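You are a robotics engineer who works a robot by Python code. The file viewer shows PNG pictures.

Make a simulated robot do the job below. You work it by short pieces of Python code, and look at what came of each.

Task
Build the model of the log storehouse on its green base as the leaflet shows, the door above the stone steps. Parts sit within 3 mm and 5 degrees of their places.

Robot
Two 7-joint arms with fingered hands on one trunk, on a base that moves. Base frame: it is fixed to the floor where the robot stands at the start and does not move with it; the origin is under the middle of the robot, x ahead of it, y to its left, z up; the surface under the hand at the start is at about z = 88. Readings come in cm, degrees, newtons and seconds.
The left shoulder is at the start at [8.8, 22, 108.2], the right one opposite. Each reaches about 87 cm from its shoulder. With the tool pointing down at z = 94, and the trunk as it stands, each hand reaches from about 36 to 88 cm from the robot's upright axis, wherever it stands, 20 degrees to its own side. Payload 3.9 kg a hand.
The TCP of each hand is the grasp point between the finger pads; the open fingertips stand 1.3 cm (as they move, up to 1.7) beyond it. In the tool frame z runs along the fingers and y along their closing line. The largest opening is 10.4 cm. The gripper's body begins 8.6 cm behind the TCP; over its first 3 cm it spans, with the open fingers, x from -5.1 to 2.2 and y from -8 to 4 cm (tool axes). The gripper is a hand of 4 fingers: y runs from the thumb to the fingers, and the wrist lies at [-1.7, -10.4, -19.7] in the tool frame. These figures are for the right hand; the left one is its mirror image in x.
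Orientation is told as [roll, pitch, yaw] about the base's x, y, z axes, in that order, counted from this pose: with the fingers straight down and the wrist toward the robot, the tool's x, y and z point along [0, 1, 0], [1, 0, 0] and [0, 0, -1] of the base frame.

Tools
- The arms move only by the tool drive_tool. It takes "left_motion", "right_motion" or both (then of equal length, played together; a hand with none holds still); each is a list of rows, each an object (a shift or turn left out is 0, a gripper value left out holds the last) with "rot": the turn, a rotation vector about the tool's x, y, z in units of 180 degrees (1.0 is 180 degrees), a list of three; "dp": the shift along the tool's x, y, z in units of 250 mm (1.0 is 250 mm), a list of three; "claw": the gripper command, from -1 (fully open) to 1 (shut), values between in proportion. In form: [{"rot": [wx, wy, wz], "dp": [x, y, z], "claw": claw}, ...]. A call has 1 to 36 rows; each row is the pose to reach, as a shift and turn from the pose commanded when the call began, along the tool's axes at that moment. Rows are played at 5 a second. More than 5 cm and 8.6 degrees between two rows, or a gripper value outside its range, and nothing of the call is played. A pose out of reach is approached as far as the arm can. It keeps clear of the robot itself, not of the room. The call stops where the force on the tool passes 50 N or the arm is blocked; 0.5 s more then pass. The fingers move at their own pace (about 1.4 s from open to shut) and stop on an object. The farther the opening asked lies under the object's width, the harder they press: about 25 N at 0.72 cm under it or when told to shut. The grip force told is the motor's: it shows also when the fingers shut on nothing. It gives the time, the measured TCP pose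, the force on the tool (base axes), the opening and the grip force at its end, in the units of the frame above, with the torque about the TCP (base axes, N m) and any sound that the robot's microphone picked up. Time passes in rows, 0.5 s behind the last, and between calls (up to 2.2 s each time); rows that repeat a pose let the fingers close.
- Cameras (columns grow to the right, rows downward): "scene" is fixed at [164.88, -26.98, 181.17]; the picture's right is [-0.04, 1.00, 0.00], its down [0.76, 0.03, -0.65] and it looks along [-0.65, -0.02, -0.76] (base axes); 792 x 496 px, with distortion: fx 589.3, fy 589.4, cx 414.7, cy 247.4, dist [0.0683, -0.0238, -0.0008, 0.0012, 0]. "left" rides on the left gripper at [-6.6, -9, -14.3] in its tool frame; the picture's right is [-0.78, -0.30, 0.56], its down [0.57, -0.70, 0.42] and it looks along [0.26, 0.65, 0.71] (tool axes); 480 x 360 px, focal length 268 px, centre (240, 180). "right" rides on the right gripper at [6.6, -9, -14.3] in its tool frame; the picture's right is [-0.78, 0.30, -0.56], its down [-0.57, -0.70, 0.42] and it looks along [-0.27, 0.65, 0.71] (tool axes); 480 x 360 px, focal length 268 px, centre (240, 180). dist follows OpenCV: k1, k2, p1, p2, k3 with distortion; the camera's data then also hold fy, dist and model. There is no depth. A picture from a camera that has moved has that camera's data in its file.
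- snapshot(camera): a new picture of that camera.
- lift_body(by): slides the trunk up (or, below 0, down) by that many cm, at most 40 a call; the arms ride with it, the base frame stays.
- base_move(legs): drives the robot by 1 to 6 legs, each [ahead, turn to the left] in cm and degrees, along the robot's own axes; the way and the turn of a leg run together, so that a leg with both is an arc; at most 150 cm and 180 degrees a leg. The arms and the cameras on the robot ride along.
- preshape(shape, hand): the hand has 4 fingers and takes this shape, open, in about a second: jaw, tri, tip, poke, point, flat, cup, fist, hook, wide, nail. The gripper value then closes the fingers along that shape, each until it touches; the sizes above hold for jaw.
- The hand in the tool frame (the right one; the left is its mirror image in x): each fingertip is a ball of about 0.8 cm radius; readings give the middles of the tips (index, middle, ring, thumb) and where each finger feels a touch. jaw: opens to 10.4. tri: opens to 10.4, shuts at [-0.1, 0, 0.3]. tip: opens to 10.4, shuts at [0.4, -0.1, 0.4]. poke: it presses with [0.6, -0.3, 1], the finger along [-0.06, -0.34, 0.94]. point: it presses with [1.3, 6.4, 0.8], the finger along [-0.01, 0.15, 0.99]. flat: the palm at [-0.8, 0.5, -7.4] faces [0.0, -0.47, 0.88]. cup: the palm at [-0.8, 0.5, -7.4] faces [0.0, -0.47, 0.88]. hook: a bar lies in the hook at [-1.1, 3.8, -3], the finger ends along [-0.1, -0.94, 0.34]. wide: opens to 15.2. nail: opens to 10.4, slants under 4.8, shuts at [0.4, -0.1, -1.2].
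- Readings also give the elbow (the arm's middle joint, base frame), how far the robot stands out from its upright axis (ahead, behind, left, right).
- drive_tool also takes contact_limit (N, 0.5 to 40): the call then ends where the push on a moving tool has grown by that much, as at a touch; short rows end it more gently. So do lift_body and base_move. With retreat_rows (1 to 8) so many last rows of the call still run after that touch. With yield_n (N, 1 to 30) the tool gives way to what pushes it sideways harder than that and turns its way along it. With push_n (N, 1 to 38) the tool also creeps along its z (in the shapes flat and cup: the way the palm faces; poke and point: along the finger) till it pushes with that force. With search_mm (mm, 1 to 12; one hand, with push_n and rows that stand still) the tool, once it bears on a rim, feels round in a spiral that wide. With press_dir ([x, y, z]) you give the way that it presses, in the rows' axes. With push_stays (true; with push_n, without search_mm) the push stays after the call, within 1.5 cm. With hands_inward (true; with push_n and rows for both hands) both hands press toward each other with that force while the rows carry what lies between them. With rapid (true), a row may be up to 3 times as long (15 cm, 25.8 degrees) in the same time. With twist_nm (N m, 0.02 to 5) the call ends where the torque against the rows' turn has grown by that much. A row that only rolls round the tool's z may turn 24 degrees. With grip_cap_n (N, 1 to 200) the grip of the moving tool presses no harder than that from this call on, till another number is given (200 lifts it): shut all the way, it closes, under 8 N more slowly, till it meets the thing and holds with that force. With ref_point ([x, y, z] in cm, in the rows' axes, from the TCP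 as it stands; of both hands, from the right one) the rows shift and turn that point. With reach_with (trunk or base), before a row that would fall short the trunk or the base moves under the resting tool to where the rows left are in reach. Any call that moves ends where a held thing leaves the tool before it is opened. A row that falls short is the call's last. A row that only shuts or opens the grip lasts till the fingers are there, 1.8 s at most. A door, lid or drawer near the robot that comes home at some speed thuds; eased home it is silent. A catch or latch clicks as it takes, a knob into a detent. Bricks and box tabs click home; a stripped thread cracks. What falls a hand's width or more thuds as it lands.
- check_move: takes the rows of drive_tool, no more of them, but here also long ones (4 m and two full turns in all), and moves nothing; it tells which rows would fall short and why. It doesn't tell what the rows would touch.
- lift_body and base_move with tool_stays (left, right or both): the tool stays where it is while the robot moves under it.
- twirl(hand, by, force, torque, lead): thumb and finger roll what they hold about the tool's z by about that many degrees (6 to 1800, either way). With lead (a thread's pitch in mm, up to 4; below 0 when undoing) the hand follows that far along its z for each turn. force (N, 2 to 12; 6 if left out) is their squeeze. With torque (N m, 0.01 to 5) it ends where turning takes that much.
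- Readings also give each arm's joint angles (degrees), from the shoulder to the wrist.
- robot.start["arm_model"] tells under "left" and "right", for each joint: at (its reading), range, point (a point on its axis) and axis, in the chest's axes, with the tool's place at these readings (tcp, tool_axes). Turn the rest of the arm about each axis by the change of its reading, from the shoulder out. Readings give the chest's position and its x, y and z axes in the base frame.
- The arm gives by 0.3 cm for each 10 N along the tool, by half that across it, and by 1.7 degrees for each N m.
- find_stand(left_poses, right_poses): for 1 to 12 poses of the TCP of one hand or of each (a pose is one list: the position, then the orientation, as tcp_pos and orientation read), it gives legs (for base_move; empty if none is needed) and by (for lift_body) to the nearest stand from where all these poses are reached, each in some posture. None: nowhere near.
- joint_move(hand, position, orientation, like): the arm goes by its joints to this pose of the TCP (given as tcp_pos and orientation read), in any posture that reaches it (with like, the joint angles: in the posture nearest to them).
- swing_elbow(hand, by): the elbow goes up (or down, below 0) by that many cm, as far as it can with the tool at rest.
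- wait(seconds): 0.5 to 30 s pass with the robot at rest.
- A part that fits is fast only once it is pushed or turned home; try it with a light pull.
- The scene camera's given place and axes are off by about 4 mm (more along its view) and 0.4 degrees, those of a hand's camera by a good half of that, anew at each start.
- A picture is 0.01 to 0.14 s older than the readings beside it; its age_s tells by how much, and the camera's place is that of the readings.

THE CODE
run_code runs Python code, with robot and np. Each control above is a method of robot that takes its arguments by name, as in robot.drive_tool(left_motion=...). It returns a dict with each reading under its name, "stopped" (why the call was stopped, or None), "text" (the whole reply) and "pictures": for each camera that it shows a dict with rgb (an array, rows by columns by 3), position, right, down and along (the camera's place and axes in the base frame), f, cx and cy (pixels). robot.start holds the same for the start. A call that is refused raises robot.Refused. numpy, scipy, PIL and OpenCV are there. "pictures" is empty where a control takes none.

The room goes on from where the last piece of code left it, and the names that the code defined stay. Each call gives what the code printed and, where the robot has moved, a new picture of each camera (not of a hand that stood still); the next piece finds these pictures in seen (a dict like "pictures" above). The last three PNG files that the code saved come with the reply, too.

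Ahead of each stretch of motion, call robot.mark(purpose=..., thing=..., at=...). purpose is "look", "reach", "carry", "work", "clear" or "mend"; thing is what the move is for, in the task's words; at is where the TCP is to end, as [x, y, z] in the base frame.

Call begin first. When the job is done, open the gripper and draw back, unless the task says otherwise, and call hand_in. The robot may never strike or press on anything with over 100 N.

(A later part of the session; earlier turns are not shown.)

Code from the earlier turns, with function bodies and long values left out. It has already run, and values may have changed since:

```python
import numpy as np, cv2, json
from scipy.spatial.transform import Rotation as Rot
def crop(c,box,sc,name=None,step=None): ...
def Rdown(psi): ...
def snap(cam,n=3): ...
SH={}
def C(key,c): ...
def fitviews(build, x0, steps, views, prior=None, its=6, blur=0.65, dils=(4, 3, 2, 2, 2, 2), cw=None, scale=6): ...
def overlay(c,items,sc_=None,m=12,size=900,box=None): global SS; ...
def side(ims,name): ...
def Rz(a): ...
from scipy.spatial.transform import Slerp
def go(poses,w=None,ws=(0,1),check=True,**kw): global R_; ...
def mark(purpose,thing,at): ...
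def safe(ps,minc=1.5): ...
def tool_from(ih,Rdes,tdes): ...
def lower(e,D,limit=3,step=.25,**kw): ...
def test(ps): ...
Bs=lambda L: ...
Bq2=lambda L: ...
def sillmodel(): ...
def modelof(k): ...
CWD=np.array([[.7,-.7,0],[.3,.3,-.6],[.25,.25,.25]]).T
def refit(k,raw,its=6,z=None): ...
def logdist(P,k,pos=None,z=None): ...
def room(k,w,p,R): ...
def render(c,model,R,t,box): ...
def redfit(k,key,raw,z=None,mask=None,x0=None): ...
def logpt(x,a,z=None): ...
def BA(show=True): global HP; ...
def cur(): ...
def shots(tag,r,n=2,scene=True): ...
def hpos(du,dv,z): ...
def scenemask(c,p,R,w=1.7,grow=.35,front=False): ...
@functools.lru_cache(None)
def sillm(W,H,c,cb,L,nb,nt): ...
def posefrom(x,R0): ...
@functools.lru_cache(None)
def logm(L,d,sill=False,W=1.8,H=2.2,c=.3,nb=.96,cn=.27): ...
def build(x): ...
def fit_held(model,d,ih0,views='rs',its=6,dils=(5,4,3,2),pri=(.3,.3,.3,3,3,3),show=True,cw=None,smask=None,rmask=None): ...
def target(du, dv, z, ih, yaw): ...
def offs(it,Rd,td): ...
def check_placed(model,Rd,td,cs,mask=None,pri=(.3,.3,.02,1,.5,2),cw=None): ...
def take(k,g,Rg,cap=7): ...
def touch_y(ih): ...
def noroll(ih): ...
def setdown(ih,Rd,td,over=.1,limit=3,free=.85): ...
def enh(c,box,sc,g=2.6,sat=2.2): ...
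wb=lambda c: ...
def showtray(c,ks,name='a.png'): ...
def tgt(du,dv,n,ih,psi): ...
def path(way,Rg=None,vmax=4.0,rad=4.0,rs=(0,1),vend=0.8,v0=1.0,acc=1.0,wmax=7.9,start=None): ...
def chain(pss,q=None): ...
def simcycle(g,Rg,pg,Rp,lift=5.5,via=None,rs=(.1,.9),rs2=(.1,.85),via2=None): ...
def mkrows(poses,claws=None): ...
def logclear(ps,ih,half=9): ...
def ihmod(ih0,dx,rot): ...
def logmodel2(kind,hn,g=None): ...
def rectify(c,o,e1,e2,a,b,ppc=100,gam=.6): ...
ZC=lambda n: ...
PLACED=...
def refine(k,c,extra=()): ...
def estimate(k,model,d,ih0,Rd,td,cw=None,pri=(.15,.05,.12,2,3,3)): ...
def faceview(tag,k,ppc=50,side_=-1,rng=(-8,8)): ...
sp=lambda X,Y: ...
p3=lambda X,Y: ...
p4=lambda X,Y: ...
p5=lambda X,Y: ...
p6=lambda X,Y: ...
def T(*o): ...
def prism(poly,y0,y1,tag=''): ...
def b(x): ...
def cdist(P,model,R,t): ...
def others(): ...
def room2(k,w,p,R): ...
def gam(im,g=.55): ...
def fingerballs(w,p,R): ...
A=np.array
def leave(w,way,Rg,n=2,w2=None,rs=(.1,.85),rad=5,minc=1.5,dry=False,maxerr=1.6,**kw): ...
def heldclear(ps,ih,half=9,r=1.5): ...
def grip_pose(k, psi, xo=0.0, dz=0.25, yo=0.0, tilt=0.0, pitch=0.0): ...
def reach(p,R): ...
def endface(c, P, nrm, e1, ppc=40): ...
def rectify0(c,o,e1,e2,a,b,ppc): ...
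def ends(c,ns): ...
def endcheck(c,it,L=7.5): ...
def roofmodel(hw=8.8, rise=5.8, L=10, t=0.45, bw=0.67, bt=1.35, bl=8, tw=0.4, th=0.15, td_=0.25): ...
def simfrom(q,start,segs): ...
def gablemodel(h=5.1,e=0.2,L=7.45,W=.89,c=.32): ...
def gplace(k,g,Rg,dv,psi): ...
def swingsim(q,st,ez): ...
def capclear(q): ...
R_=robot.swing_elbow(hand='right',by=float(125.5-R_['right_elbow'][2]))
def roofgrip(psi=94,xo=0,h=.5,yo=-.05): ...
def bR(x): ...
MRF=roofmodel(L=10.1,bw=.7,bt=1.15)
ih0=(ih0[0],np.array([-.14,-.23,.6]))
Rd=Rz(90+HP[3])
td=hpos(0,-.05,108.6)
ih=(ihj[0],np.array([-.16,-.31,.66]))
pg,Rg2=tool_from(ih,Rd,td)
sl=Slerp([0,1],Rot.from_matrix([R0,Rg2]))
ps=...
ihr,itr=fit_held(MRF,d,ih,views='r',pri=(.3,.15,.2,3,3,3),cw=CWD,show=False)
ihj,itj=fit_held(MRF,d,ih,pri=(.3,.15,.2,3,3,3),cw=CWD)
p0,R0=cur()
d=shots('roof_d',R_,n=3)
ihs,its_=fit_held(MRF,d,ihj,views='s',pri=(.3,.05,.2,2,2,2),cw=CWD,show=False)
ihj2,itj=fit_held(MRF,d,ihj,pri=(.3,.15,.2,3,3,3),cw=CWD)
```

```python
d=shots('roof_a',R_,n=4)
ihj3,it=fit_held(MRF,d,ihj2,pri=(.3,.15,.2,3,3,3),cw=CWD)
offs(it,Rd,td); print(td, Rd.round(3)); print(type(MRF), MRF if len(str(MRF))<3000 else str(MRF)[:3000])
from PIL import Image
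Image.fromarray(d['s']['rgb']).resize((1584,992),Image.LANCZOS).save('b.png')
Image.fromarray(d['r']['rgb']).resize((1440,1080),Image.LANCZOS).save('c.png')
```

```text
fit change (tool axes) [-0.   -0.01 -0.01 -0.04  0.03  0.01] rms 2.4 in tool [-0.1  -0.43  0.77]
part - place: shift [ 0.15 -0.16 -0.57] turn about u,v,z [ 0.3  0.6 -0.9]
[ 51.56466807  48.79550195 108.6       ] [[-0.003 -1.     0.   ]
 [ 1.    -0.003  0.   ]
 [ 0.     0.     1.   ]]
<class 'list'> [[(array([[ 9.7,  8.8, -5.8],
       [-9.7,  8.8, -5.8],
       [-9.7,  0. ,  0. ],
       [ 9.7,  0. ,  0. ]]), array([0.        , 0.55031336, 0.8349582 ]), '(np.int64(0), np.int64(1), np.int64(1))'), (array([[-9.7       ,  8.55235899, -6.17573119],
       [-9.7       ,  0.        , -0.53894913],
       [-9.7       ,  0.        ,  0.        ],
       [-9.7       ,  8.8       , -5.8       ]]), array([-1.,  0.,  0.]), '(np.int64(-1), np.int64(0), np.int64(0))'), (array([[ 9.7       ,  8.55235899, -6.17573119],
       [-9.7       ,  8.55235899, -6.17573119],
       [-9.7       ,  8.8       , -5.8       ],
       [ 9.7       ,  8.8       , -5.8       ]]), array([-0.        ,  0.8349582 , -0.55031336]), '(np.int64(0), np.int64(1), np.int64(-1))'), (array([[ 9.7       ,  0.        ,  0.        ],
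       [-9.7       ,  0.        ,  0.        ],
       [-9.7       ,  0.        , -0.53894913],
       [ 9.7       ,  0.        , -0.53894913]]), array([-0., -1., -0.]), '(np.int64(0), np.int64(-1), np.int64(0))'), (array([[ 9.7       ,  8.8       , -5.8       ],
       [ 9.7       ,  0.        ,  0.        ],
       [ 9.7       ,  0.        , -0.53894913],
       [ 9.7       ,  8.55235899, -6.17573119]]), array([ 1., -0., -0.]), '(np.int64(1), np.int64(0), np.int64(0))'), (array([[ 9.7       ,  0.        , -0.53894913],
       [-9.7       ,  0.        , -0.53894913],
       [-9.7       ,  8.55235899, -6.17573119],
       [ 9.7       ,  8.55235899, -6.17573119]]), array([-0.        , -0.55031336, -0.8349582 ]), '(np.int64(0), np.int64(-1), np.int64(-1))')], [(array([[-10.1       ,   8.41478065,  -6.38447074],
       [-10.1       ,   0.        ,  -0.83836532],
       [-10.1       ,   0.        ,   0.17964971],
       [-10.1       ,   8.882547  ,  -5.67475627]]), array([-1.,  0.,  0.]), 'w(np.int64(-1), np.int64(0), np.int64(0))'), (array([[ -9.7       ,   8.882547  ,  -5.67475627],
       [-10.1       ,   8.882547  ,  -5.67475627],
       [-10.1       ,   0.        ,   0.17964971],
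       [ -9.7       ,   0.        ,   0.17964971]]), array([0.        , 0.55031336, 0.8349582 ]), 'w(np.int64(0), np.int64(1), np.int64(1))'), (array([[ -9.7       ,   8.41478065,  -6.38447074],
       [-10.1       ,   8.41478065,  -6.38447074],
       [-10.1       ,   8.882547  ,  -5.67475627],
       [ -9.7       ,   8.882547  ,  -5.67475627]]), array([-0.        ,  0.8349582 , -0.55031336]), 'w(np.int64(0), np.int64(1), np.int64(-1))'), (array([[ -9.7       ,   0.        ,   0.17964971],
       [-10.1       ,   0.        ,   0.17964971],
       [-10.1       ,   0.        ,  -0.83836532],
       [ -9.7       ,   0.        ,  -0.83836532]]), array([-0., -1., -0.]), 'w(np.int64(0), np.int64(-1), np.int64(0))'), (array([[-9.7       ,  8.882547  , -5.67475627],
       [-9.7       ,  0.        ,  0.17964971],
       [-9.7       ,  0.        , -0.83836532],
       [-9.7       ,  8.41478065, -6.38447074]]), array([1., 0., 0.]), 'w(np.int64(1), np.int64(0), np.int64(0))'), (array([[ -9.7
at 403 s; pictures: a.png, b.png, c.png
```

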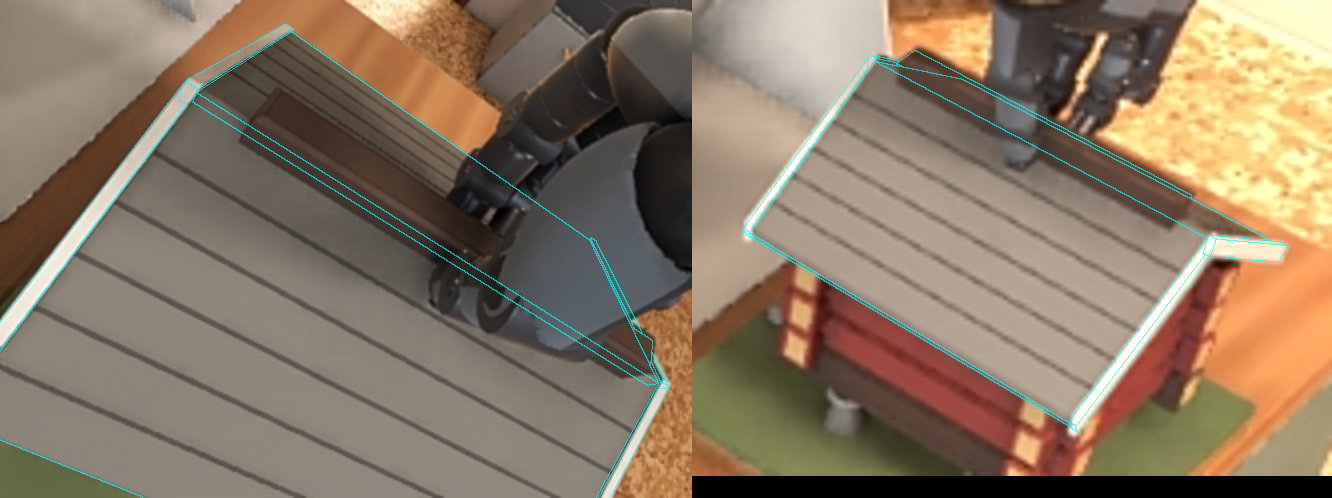

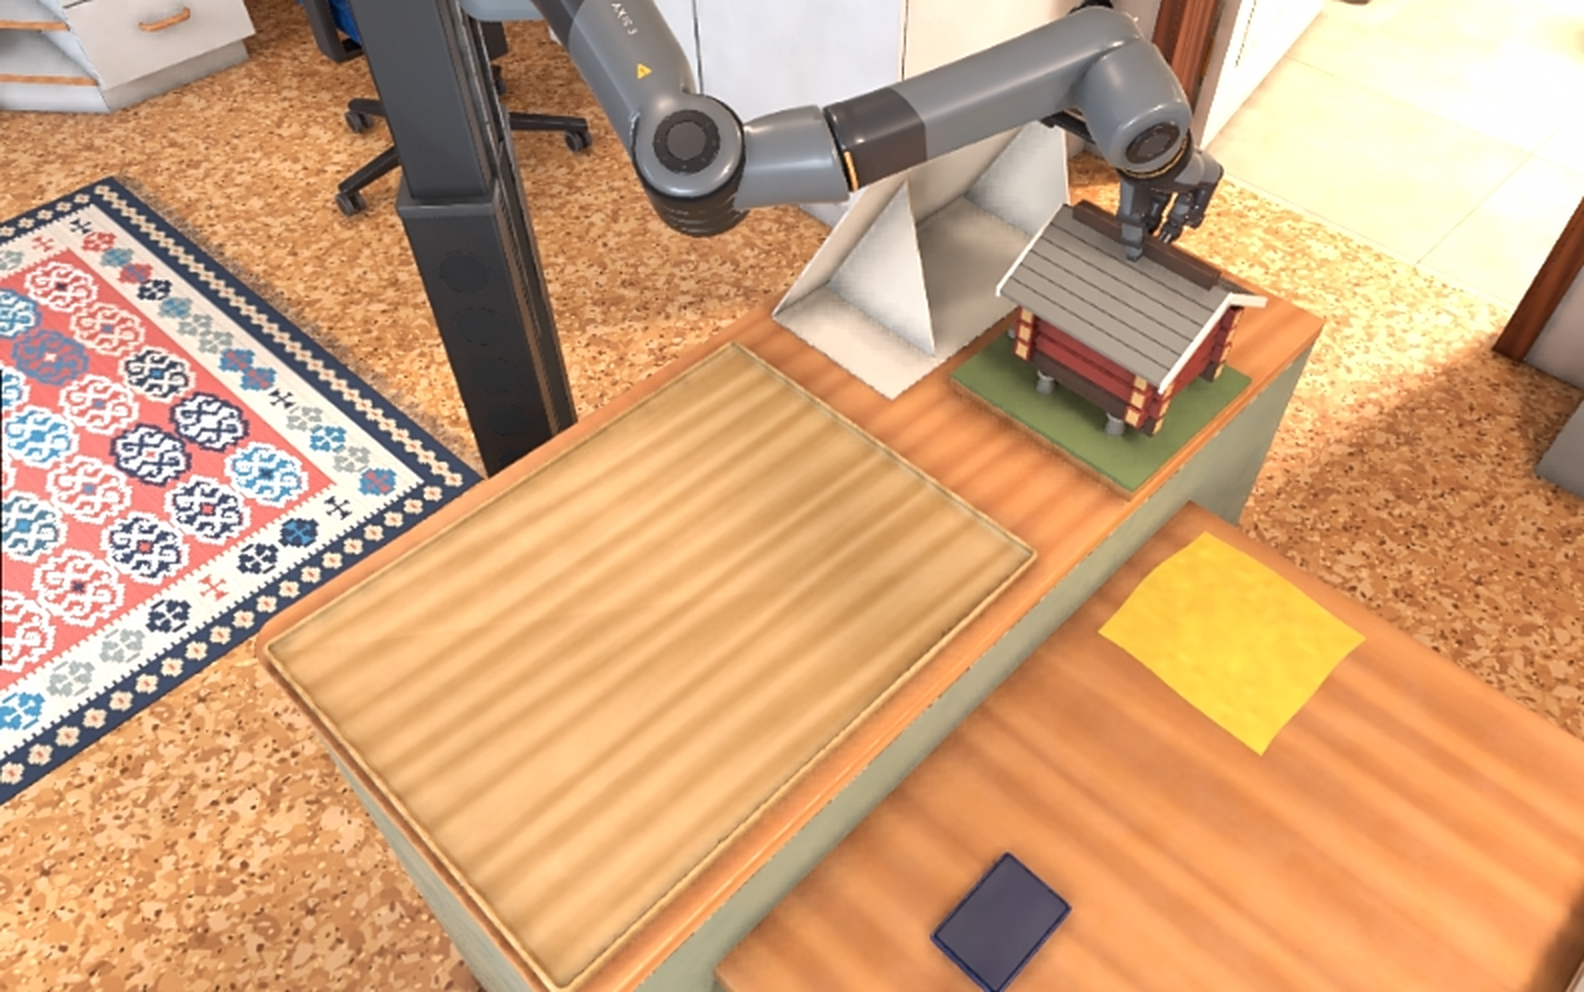

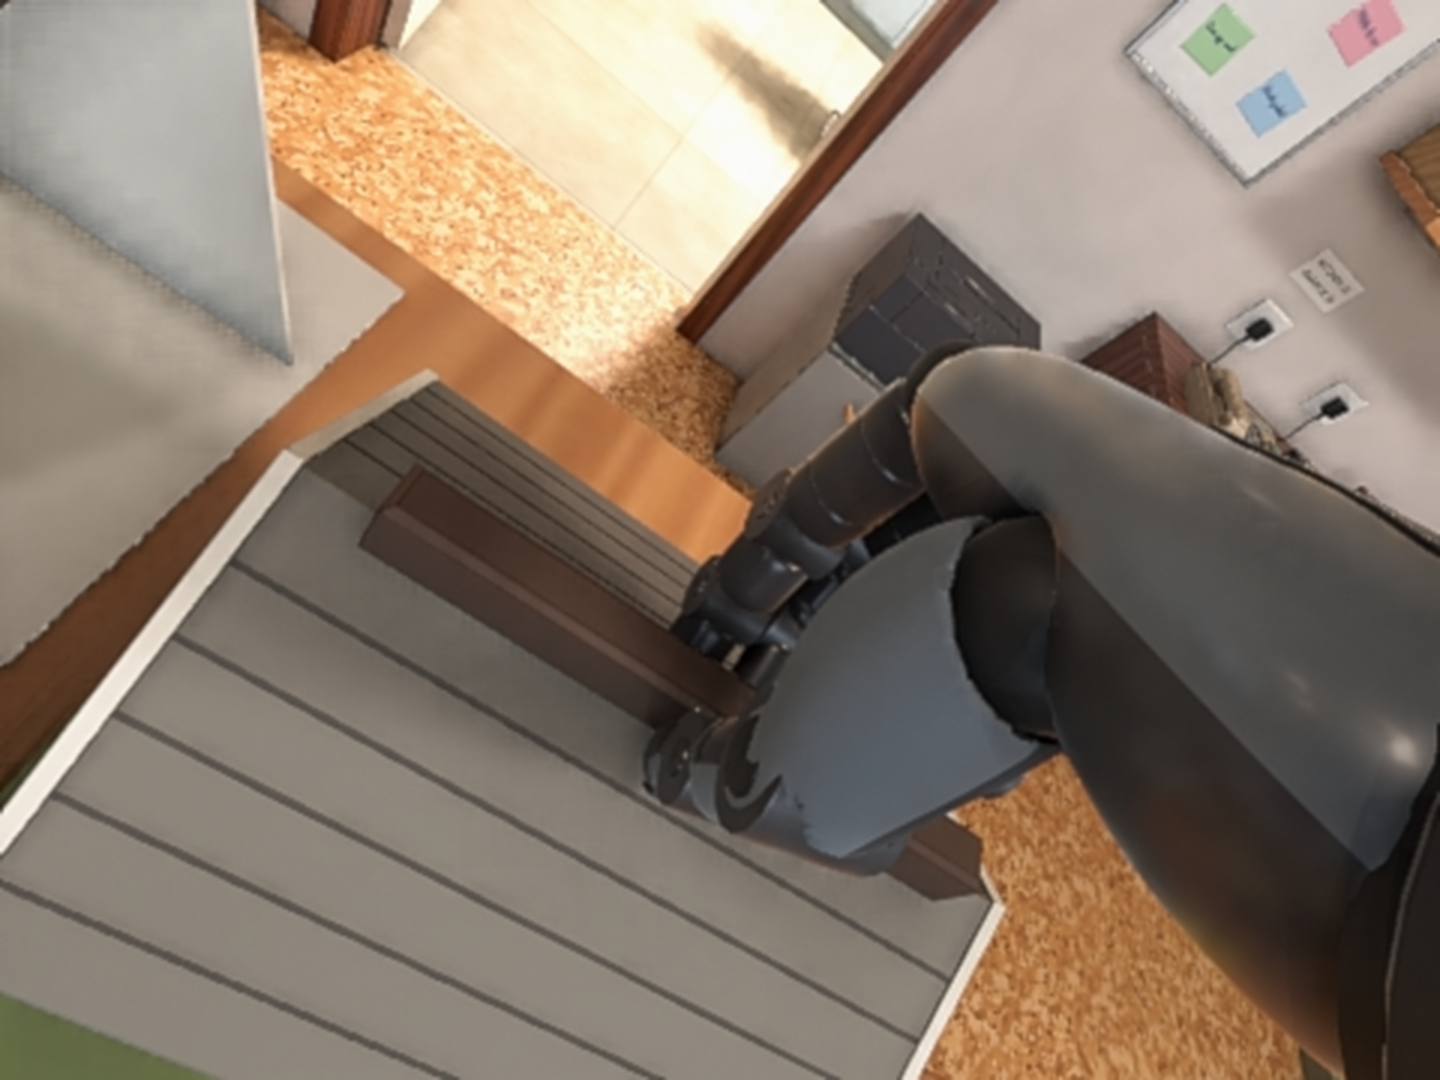

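```python
p0,R0=cur()
R1=Rz(0.7)@R0
g1=p0+A([-0.10,0.20,0.0]); g2=g1+A([0,0,-0.25]); g3=g1+A([0,0,-0.5])
mark('carry','roof',g3)
go([(g1,R1),(g2,R1),(g3,R1)],contact_limit=2.5)
print(R_['stopped'],cur()[0].round(2))
d=shots('roof_b',R_,n=4)
ihj4,it=fit_held(MRF,d,ihj3,pri=(.3,.15,.2,3,3,3),cw=CWD)
offs(it,Rd,td)
```

```text
t 403.8 stop stopped in row 3 (right hand): the force on the tool changed by as much as was asked; the commanded pose now lies on the row's line, as far along as the tool got | uv [ 51.29  48.79 108.8 ] ori [0.3, -1.0, 136.9] psi 179.5 F [0.1, 0.3, -0.4] w 0.63 gf 12.1 
   q [25.3, 59.3, -10.3, 86.5, 81.2, -70.4, -30.9] elbow [ 87.  26. 124.] base [38.37, -64.93, 97.4] chest [38.62, -65.11, 135.52]
   tips [[0.86, 1.02, 0.41], [-1.09, 1.0, 0.42], [-3.03, -0.4, -6.47], [0.02, -1.5, 0.31]] {'right_touch': [[0.79, 0.41, 0.41], [-1.13, 0.59, 0.44], None, [0.0, -0.9, 0.31]]} torque [0.02, 0.04, -0.05]
stopped in row 3 (right hand): the force on the tool changed by as much as was asked; the commanded pose now lies on the row's line, as far along as the tool got [ 51.24  48.8  108.78]
fit change (tool axes) [ 0.02 -0.01  0.    0.09 -0.16  0.54] rms 2.4 in tool [-0.07 -0.44  0.77]
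part - place: shift [ 0.1   0.07 -0.6 ] turn about u,v,z [ 0.4  0.6 -0.6]
at 404 s; pictures: scene, a.png
```

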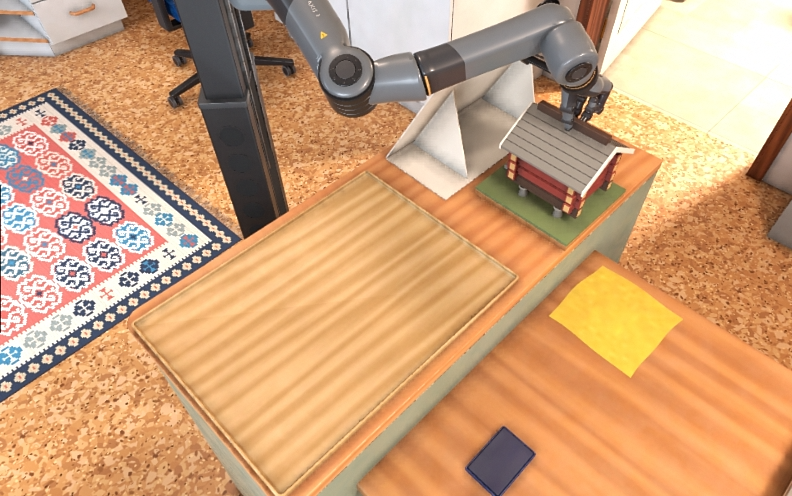

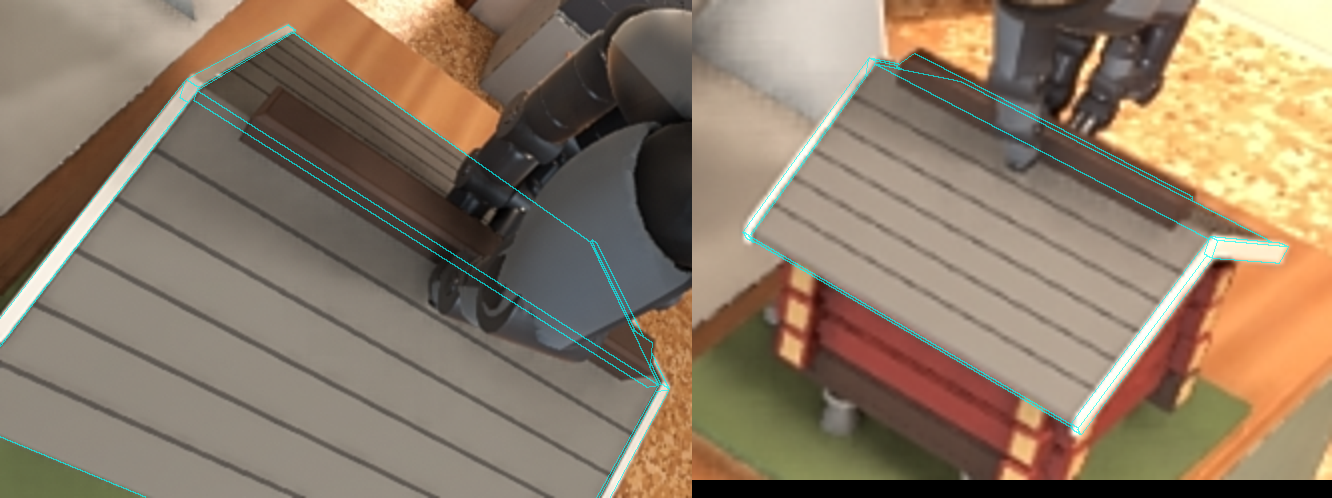

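```python
cs=C('s',dict(snap('scene',4)))
try: ends(cs,[1,3])
except Exception as e: print('err',e)
leave(3.5,[5.5, A([80,45,118.])],Rdown(180),dry=True)
```

```text
1 front dv,dz [0.02 0.03] area 2.14
1 back dv,dz [-0.03 -0.03] area 2.1
3 front dv,dz [-0.01  0.03] area 2.09
3 back dv,dz [0.01 0.04] area 2.05
pred [-24.  65.  48. 104. 101. -91. -45.] err 0.0 clear 10.8 rows 14 dq 8.0 min|j6| 70.0 | every row is in reach
at 404 s; pictures: scene
```

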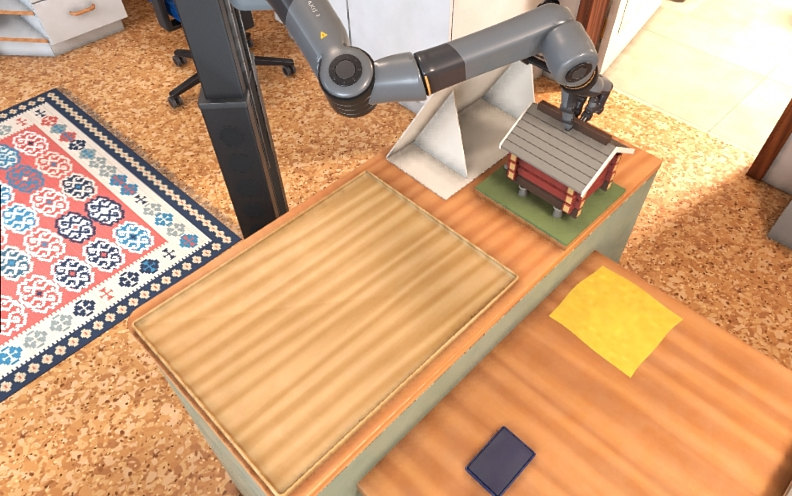

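```python
mark('clear','roof',A([80,45,118.]))
leave(3.5,[5.5, A([80,45,118.])],Rdown(180),n=3,w2=6.0)
d=shots('final',R_,n=4)
cs=C('s',d['s'])
it=check_placed(MRF,Rd,hpos(0,0,108.0),cs,pri=(.3,.3,.1,1,1,2),cw=CWD)
ends(cs,[1,3])
cr=C('r',d['r'])
side([overlay(cr,[it],size=900),overlay(cs,[it],size=700)],'a.png')
Image.fromarray(d['s']['rgb'][60:270,440:690]).resize((1250,1050),Image.LANCZOS).save('b.png')
Image.fromarray(d['r']['rgb']).resize((1440,1080),Image.LANCZOS).save('c.png')
```

```text
pred [-24.  65.  48. 104. 101. -91. -45.] err 0.0 clear 10.8 rows 15
t 408.2 stop None | uv [ 80.11  44.96 117.85] ori [-0.4, 0.0, 137.2] psi 179.8 F [0.2, -0.1, -0.2] w 5.83 gf 0.0 
   q [-22.2, 62.8, 47.6, 104.5, 98.6, -92.6, -45.1] elbow [103.  16. 125.] base [38.37, -64.93, 97.4] chest [38.54, -65.23, 135.78]
   tips [[0.97, 3.79, 0.41], [-1.14, 3.71, 0.41], [-3.03, -0.71, -5.48], [-0.1, -3.81, 0.26]] {}
placed: shift [0.2  0.05 0.15] turn [-0.   0.6 -0.5] rms 2.5
1 front dv,dz [0.02 0.03] area 2.13
1 back dv,dz [-0.03 -0.03] area 2.1
3 front dv,dz [-0.01  0.02] area 2.09
3 back dv,dz [0.01 0.05] area 2.04
at 408 s; pictures: scene, right, a.png, b.png, c.png
```

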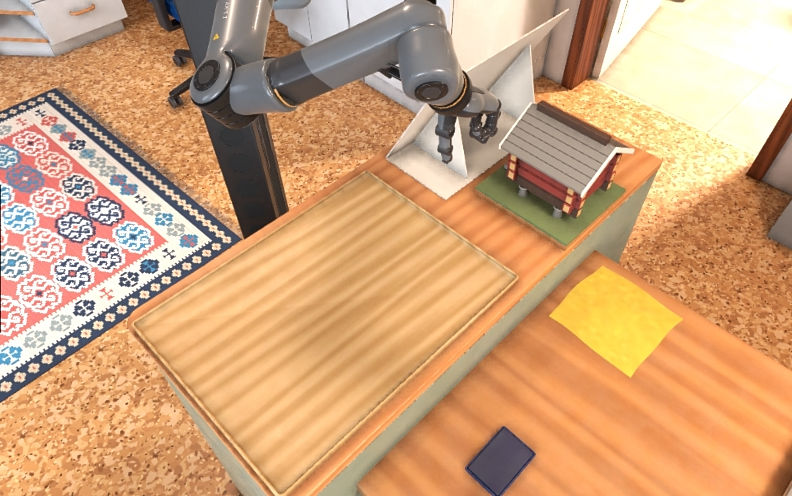

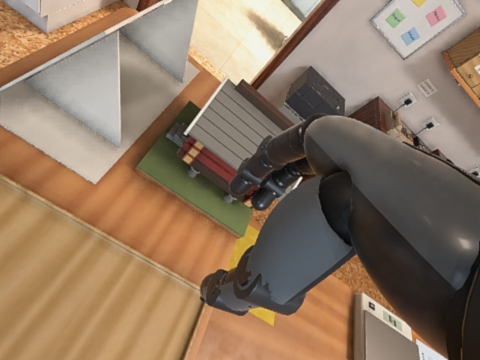

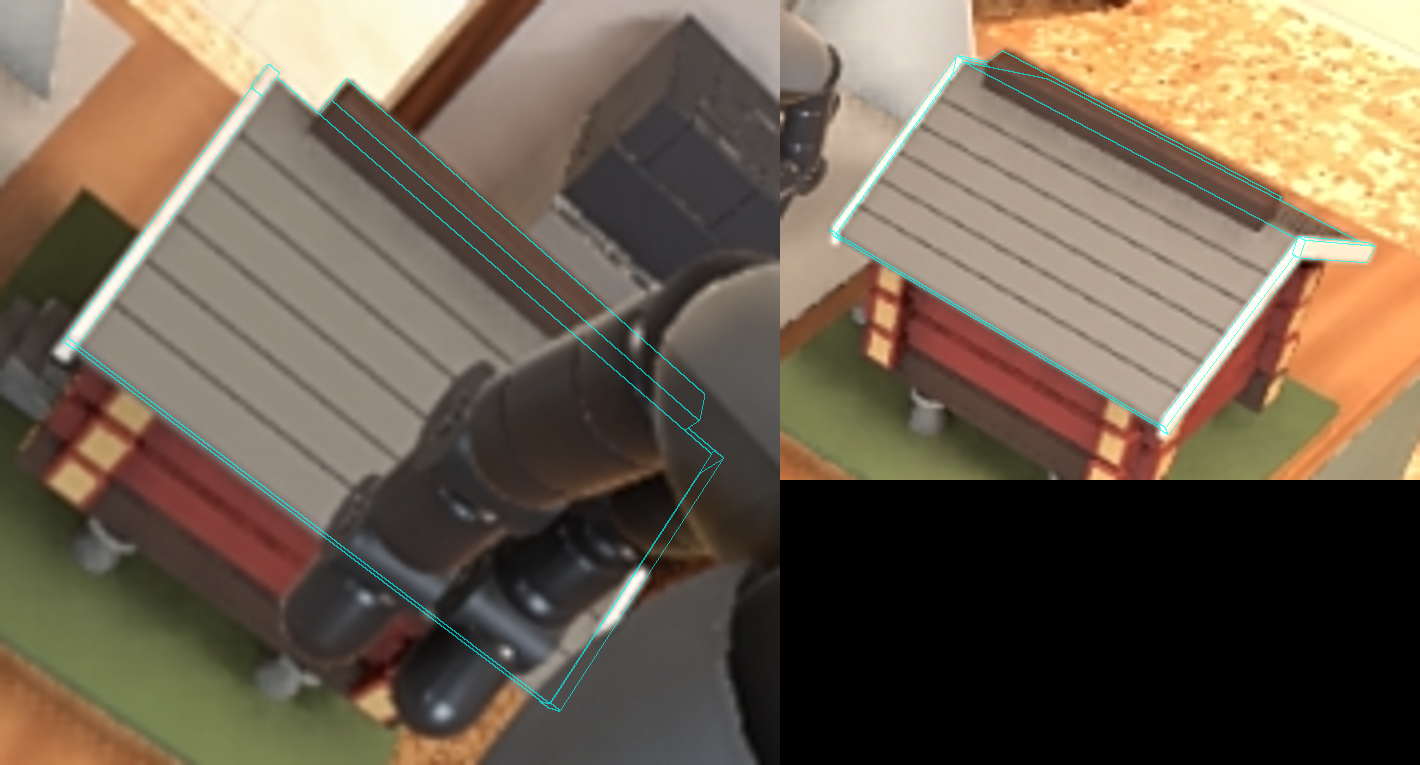

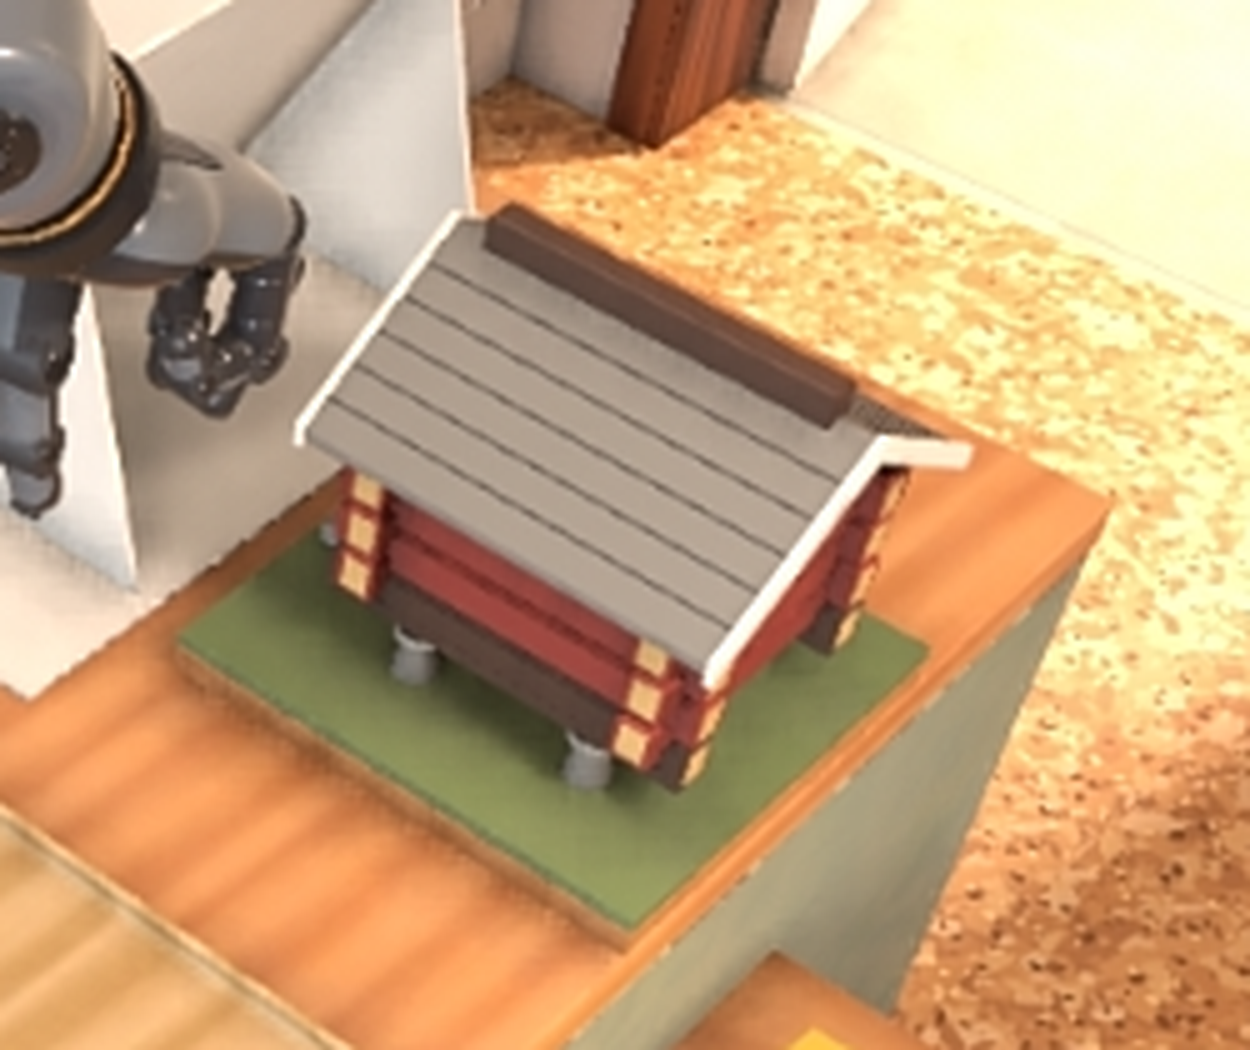

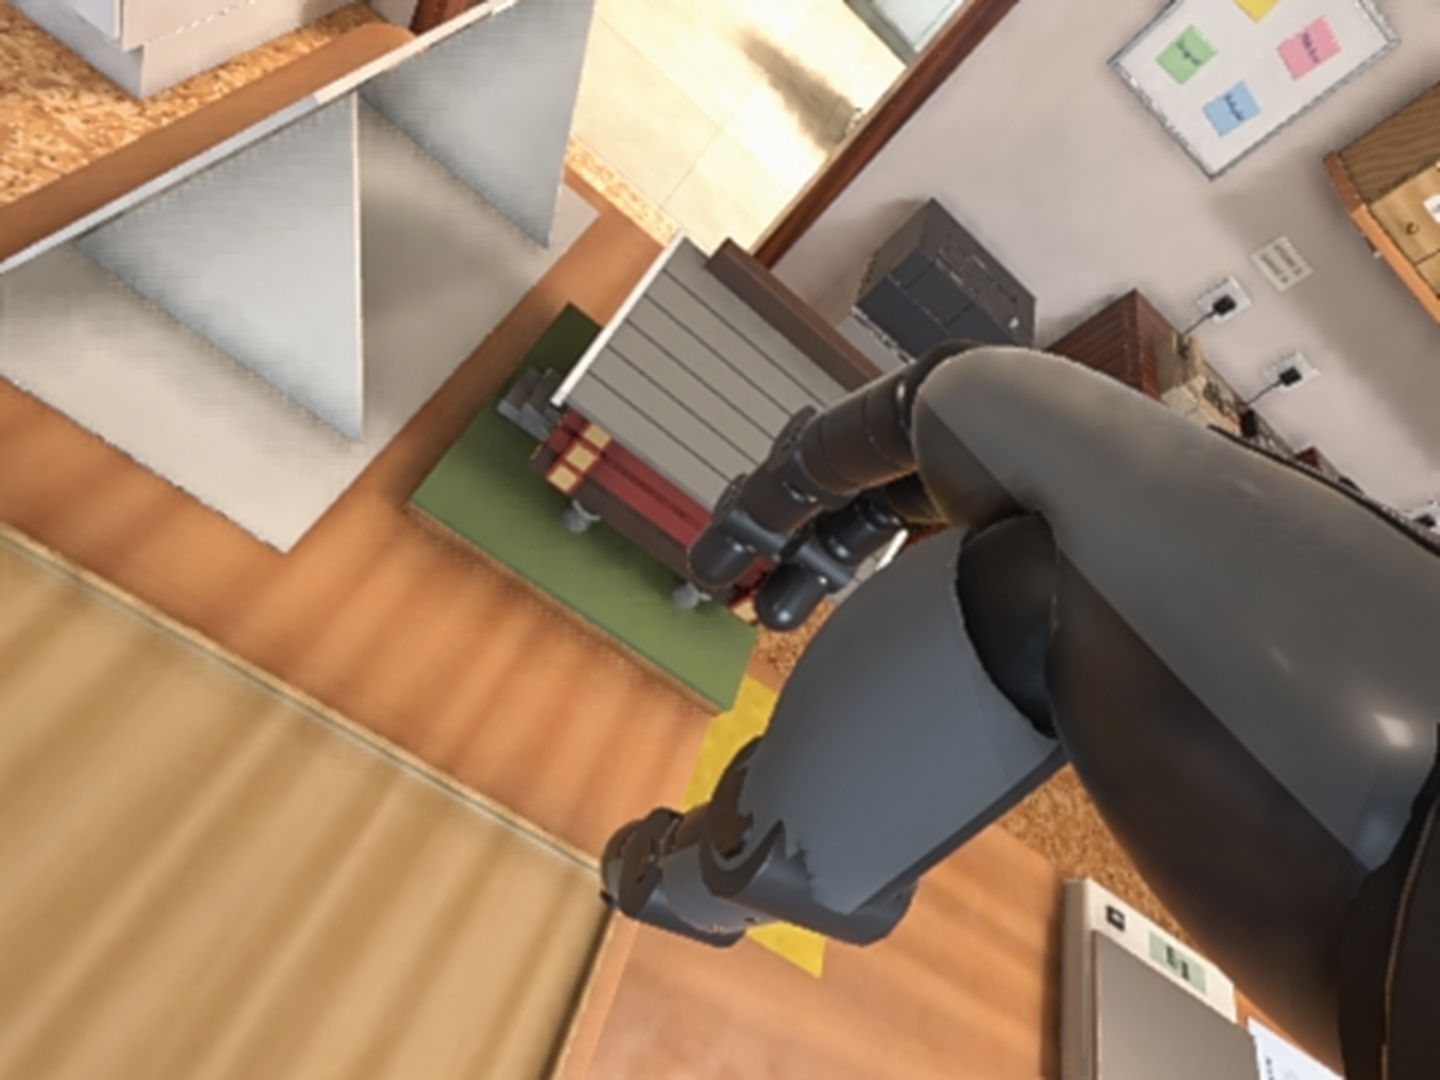

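```python
td0=hpos(0,0,108.0)
# roof: scene view only with the height that the hand measured at contact
it1=check_placed(MRF,Rd,td0,cs,pri=(.3,.3,.01,1,1,2),cw=CWD)
# roof: both views
import cv2
m=np.zeros(d['r']['rgb'].shape[:2],np.uint8)
cv2.fillPoly(m,[np.array([[226,196],[228,175],[243,152],[266,132],[300,120],[320,110],[480,110],[480,360],[195,360],[195,275],[245,240],[250,205]])],1)
b=lambda x:[(MRF,Rot.from_rotvec(np.radians(x[3:6])).as_matrix()@Rd,td0+x[:3])]*2
x,sd,rms=fitviews(b,np.zeros(6),[.05,.05,.05,.4,.4,.4],[(cr,m.astype(bool)),(cs,None)],prior=(np.zeros(6),(.5,.5,.5,2,2,2)),its=6,dils=(4,3,2),cw=CWD)
print('two views',x.round(2),np.round(sd,2),rms)
try: ends(cs,[0,2,4])
except Exception as e: print('err',e)
print(list(SH.keys())[-12:])
a0=SH['roof_a']['s']['rgb'].astype(float); a1=d['s']['rgb'].astype(float)
cropb=lambda a:cv2.resize(a[90:250,465:645].astype(np.uint8),None,fx=4,fy=4,interpolation=cv2.INTER_CUBIC)
df=np.clip(128+3*(a1-a0),0,255)
Image.fromarray(np.hstack([cropb(a1),cropb(df)])).save('a.png')
s0=robot.start['pictures']['scene']['rgb']
Image.fromarray(np.vstack([s0,d['s']['rgb']])).save('b.png')
```

```text
placed: shift [ 0.05 -0.03  0.01] turn [-0.2  0.6 -0.3] rms 2.5
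two views [ 0.24  0.02  0.07  0.01  1.07 -0.55] [0.01 0.   0.01 0.04 0.03 0.03] 2.398529656996524
0 left du,dz [ 0.04 -0.06] area 1.83
0 right du,dz [-0.03 -0.08] area 1.91
2 left du,dz [-0.36 -0.04] area 3.15
2 right du,dz [-0.16 -0.08] area 2.21
4 left du,dz [-0.3   0.03] area 3.44
4 right du,dz [0.23 0.51] area 2.82
['gB_h', 'gB_d', 'gB_d2', 'roof_hover', 'roof_grip', 'roof_lift', 'roof_h', 'roof_h2', 'roof_d', 'roof_a', 'roof_b', 'final']
at 408 s; pictures: a.png, b.png
```

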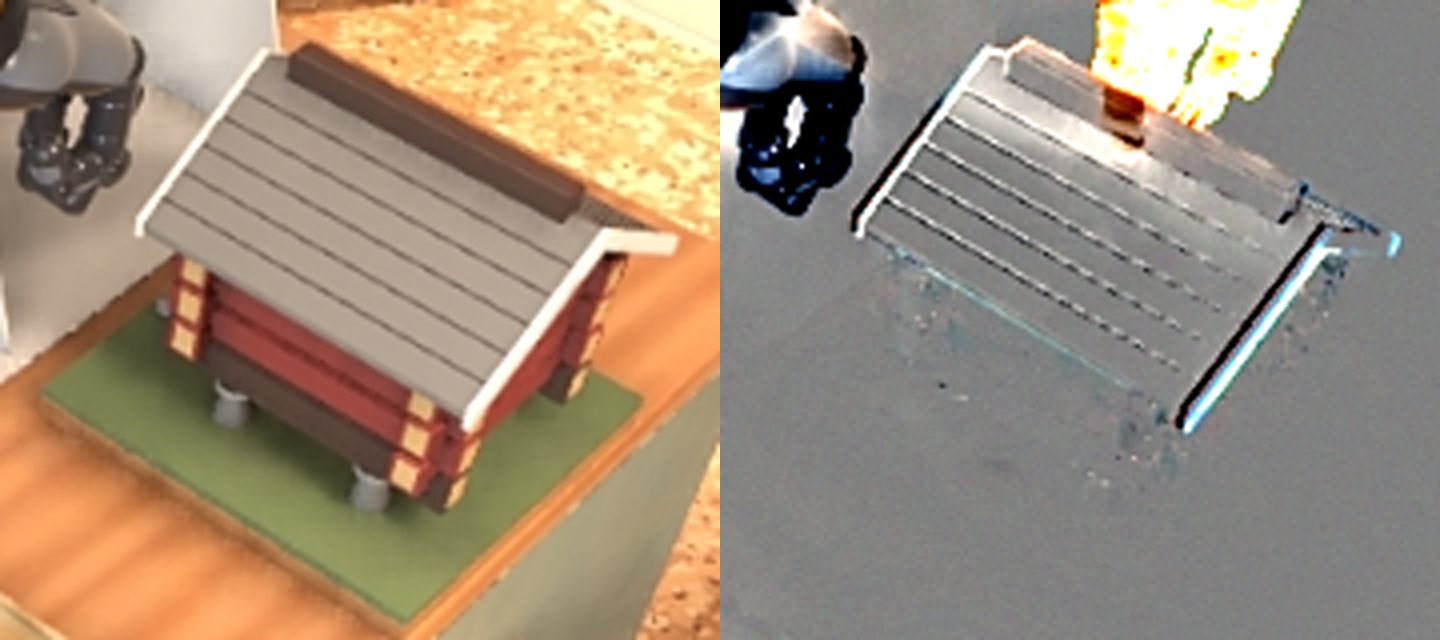

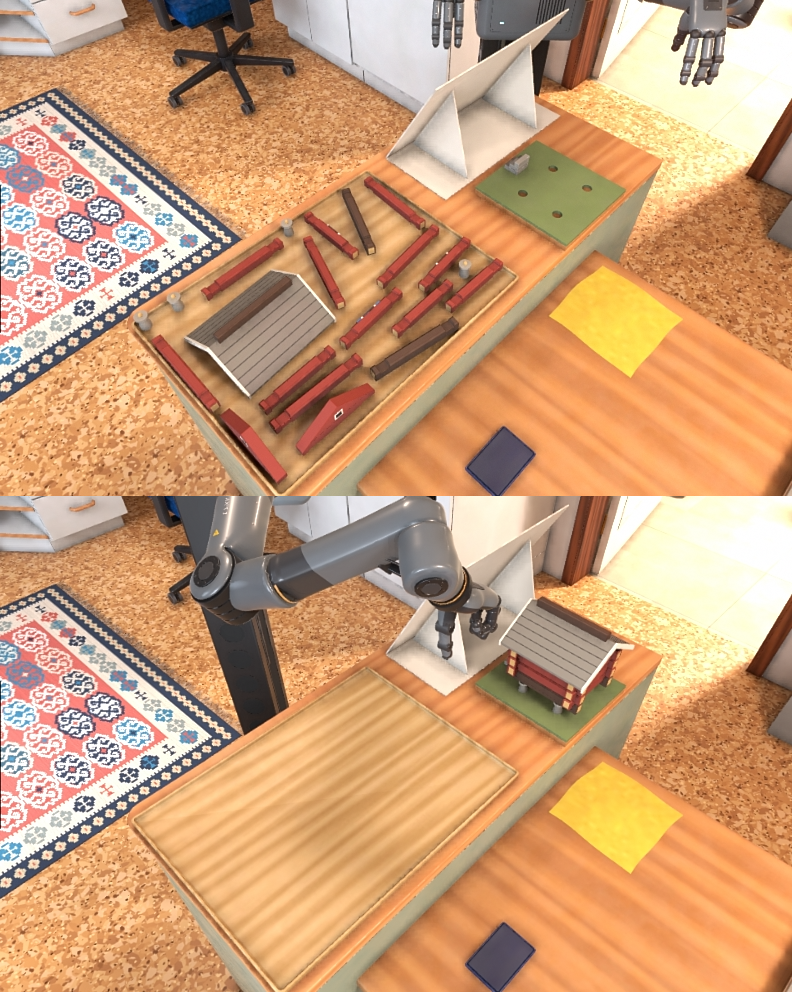

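```python
ref=SH['roof_hover'].get('s') or SH['roof_grip'].get('s')
a0=ref['rgb'].astype(float)
cb=lambda a:cv2.resize(a[135:230,500:630].astype(np.uint8),None,fx=6,fy=6,interpolation=cv2.INTER_CUBIC)
Image.fromarray(np.vstack([np.hstack([cb(a0),cb(a1)]),np.hstack([cb(np.clip(128+3*(a1-a0),0,255)),cb(a1)*0])])).save('a.png')
print('before roof'); ends(C('s',ref),[0,2,4])
print(len(PLACED))
try:
    overlay(cs,PLACED,size=1200).save('b.png')
except Exception as e: print('err',e, type(PLACED))
```

```text
before roof
0 left du,dz [ 0.03 -0.06] area 1.86
0 right du,dz [-0.05 -0.09] area 1.95
2 left du,dz [-0.36 -0.03] area 3.2
2 right du,dz [-0.18 -0.1 ] area 2.29
4 left du,dz [-0.3   0.04] area 3.45
4 right du,dz [0.22 0.24] area 1.98
16
at 408 s; pictures: a.png, b.png
```

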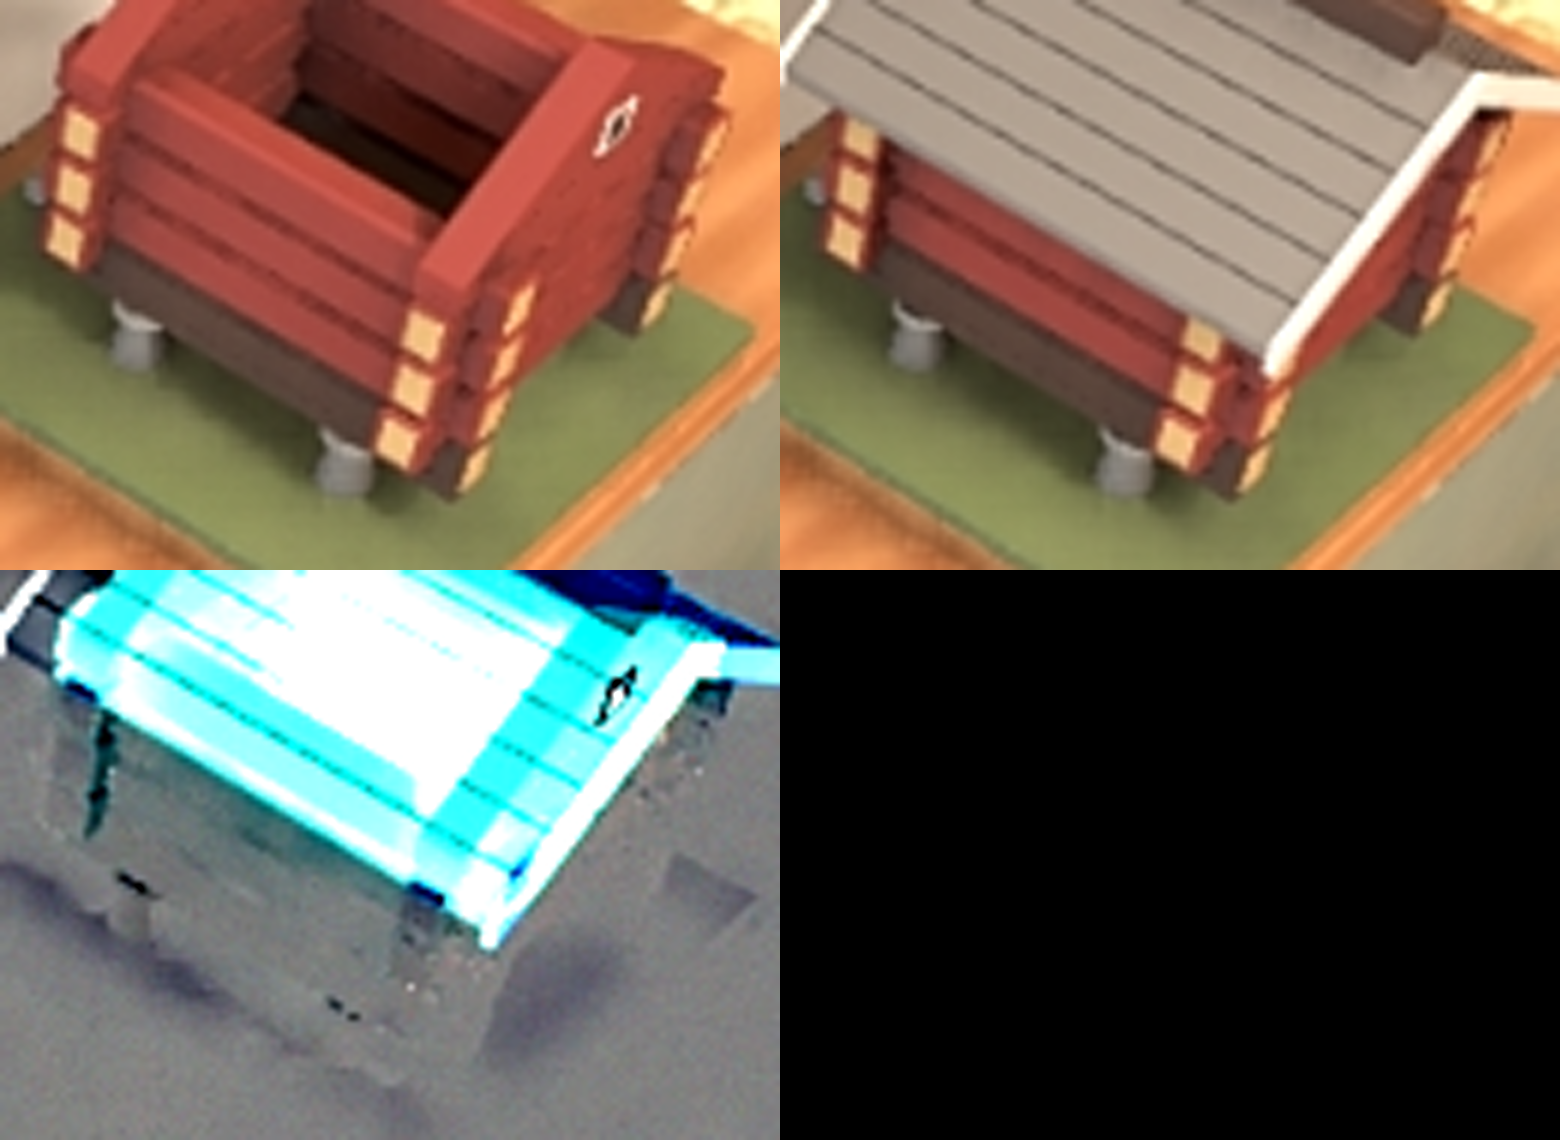

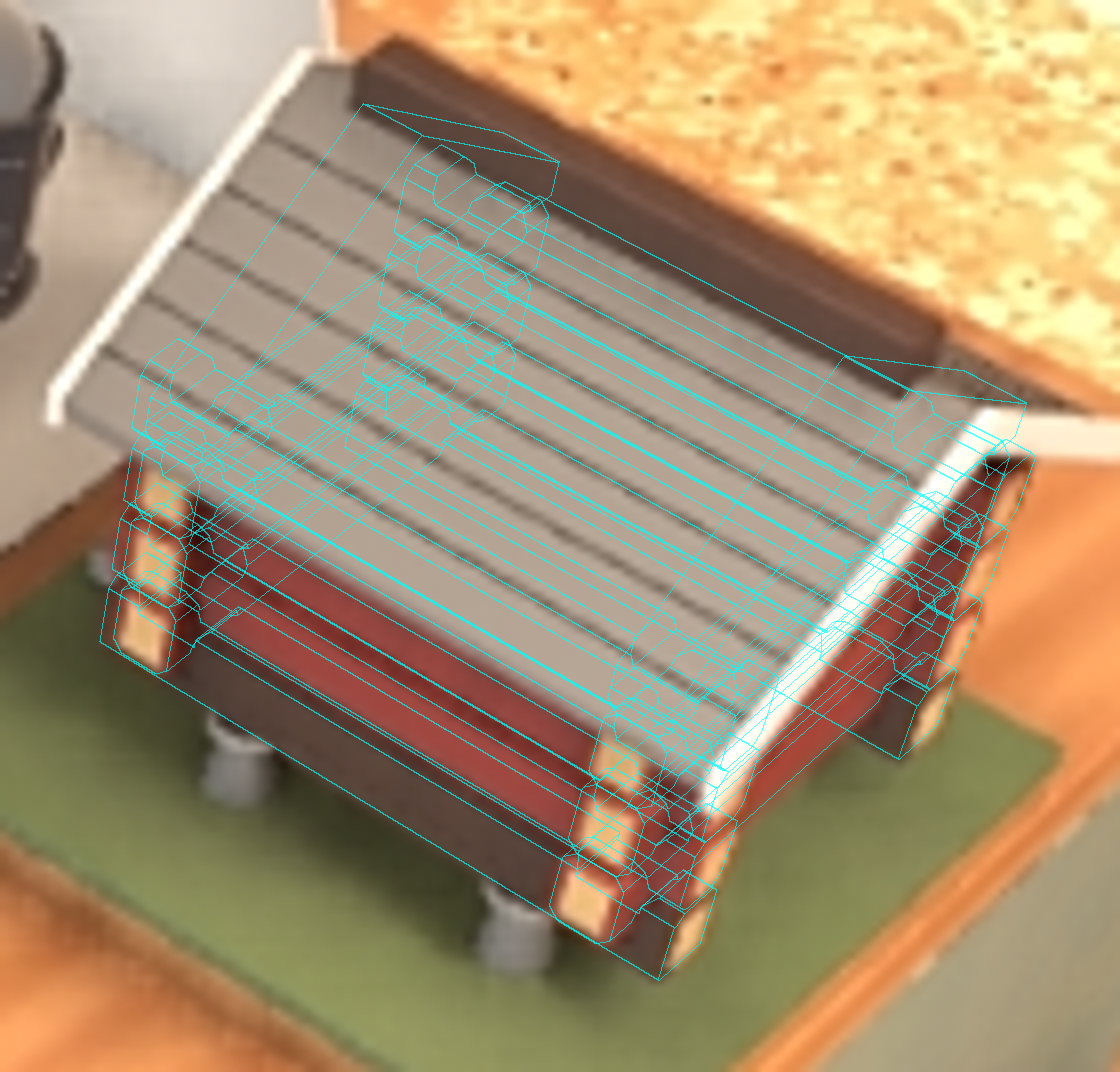

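Request:
hand_in()

```text
Handed in.
```

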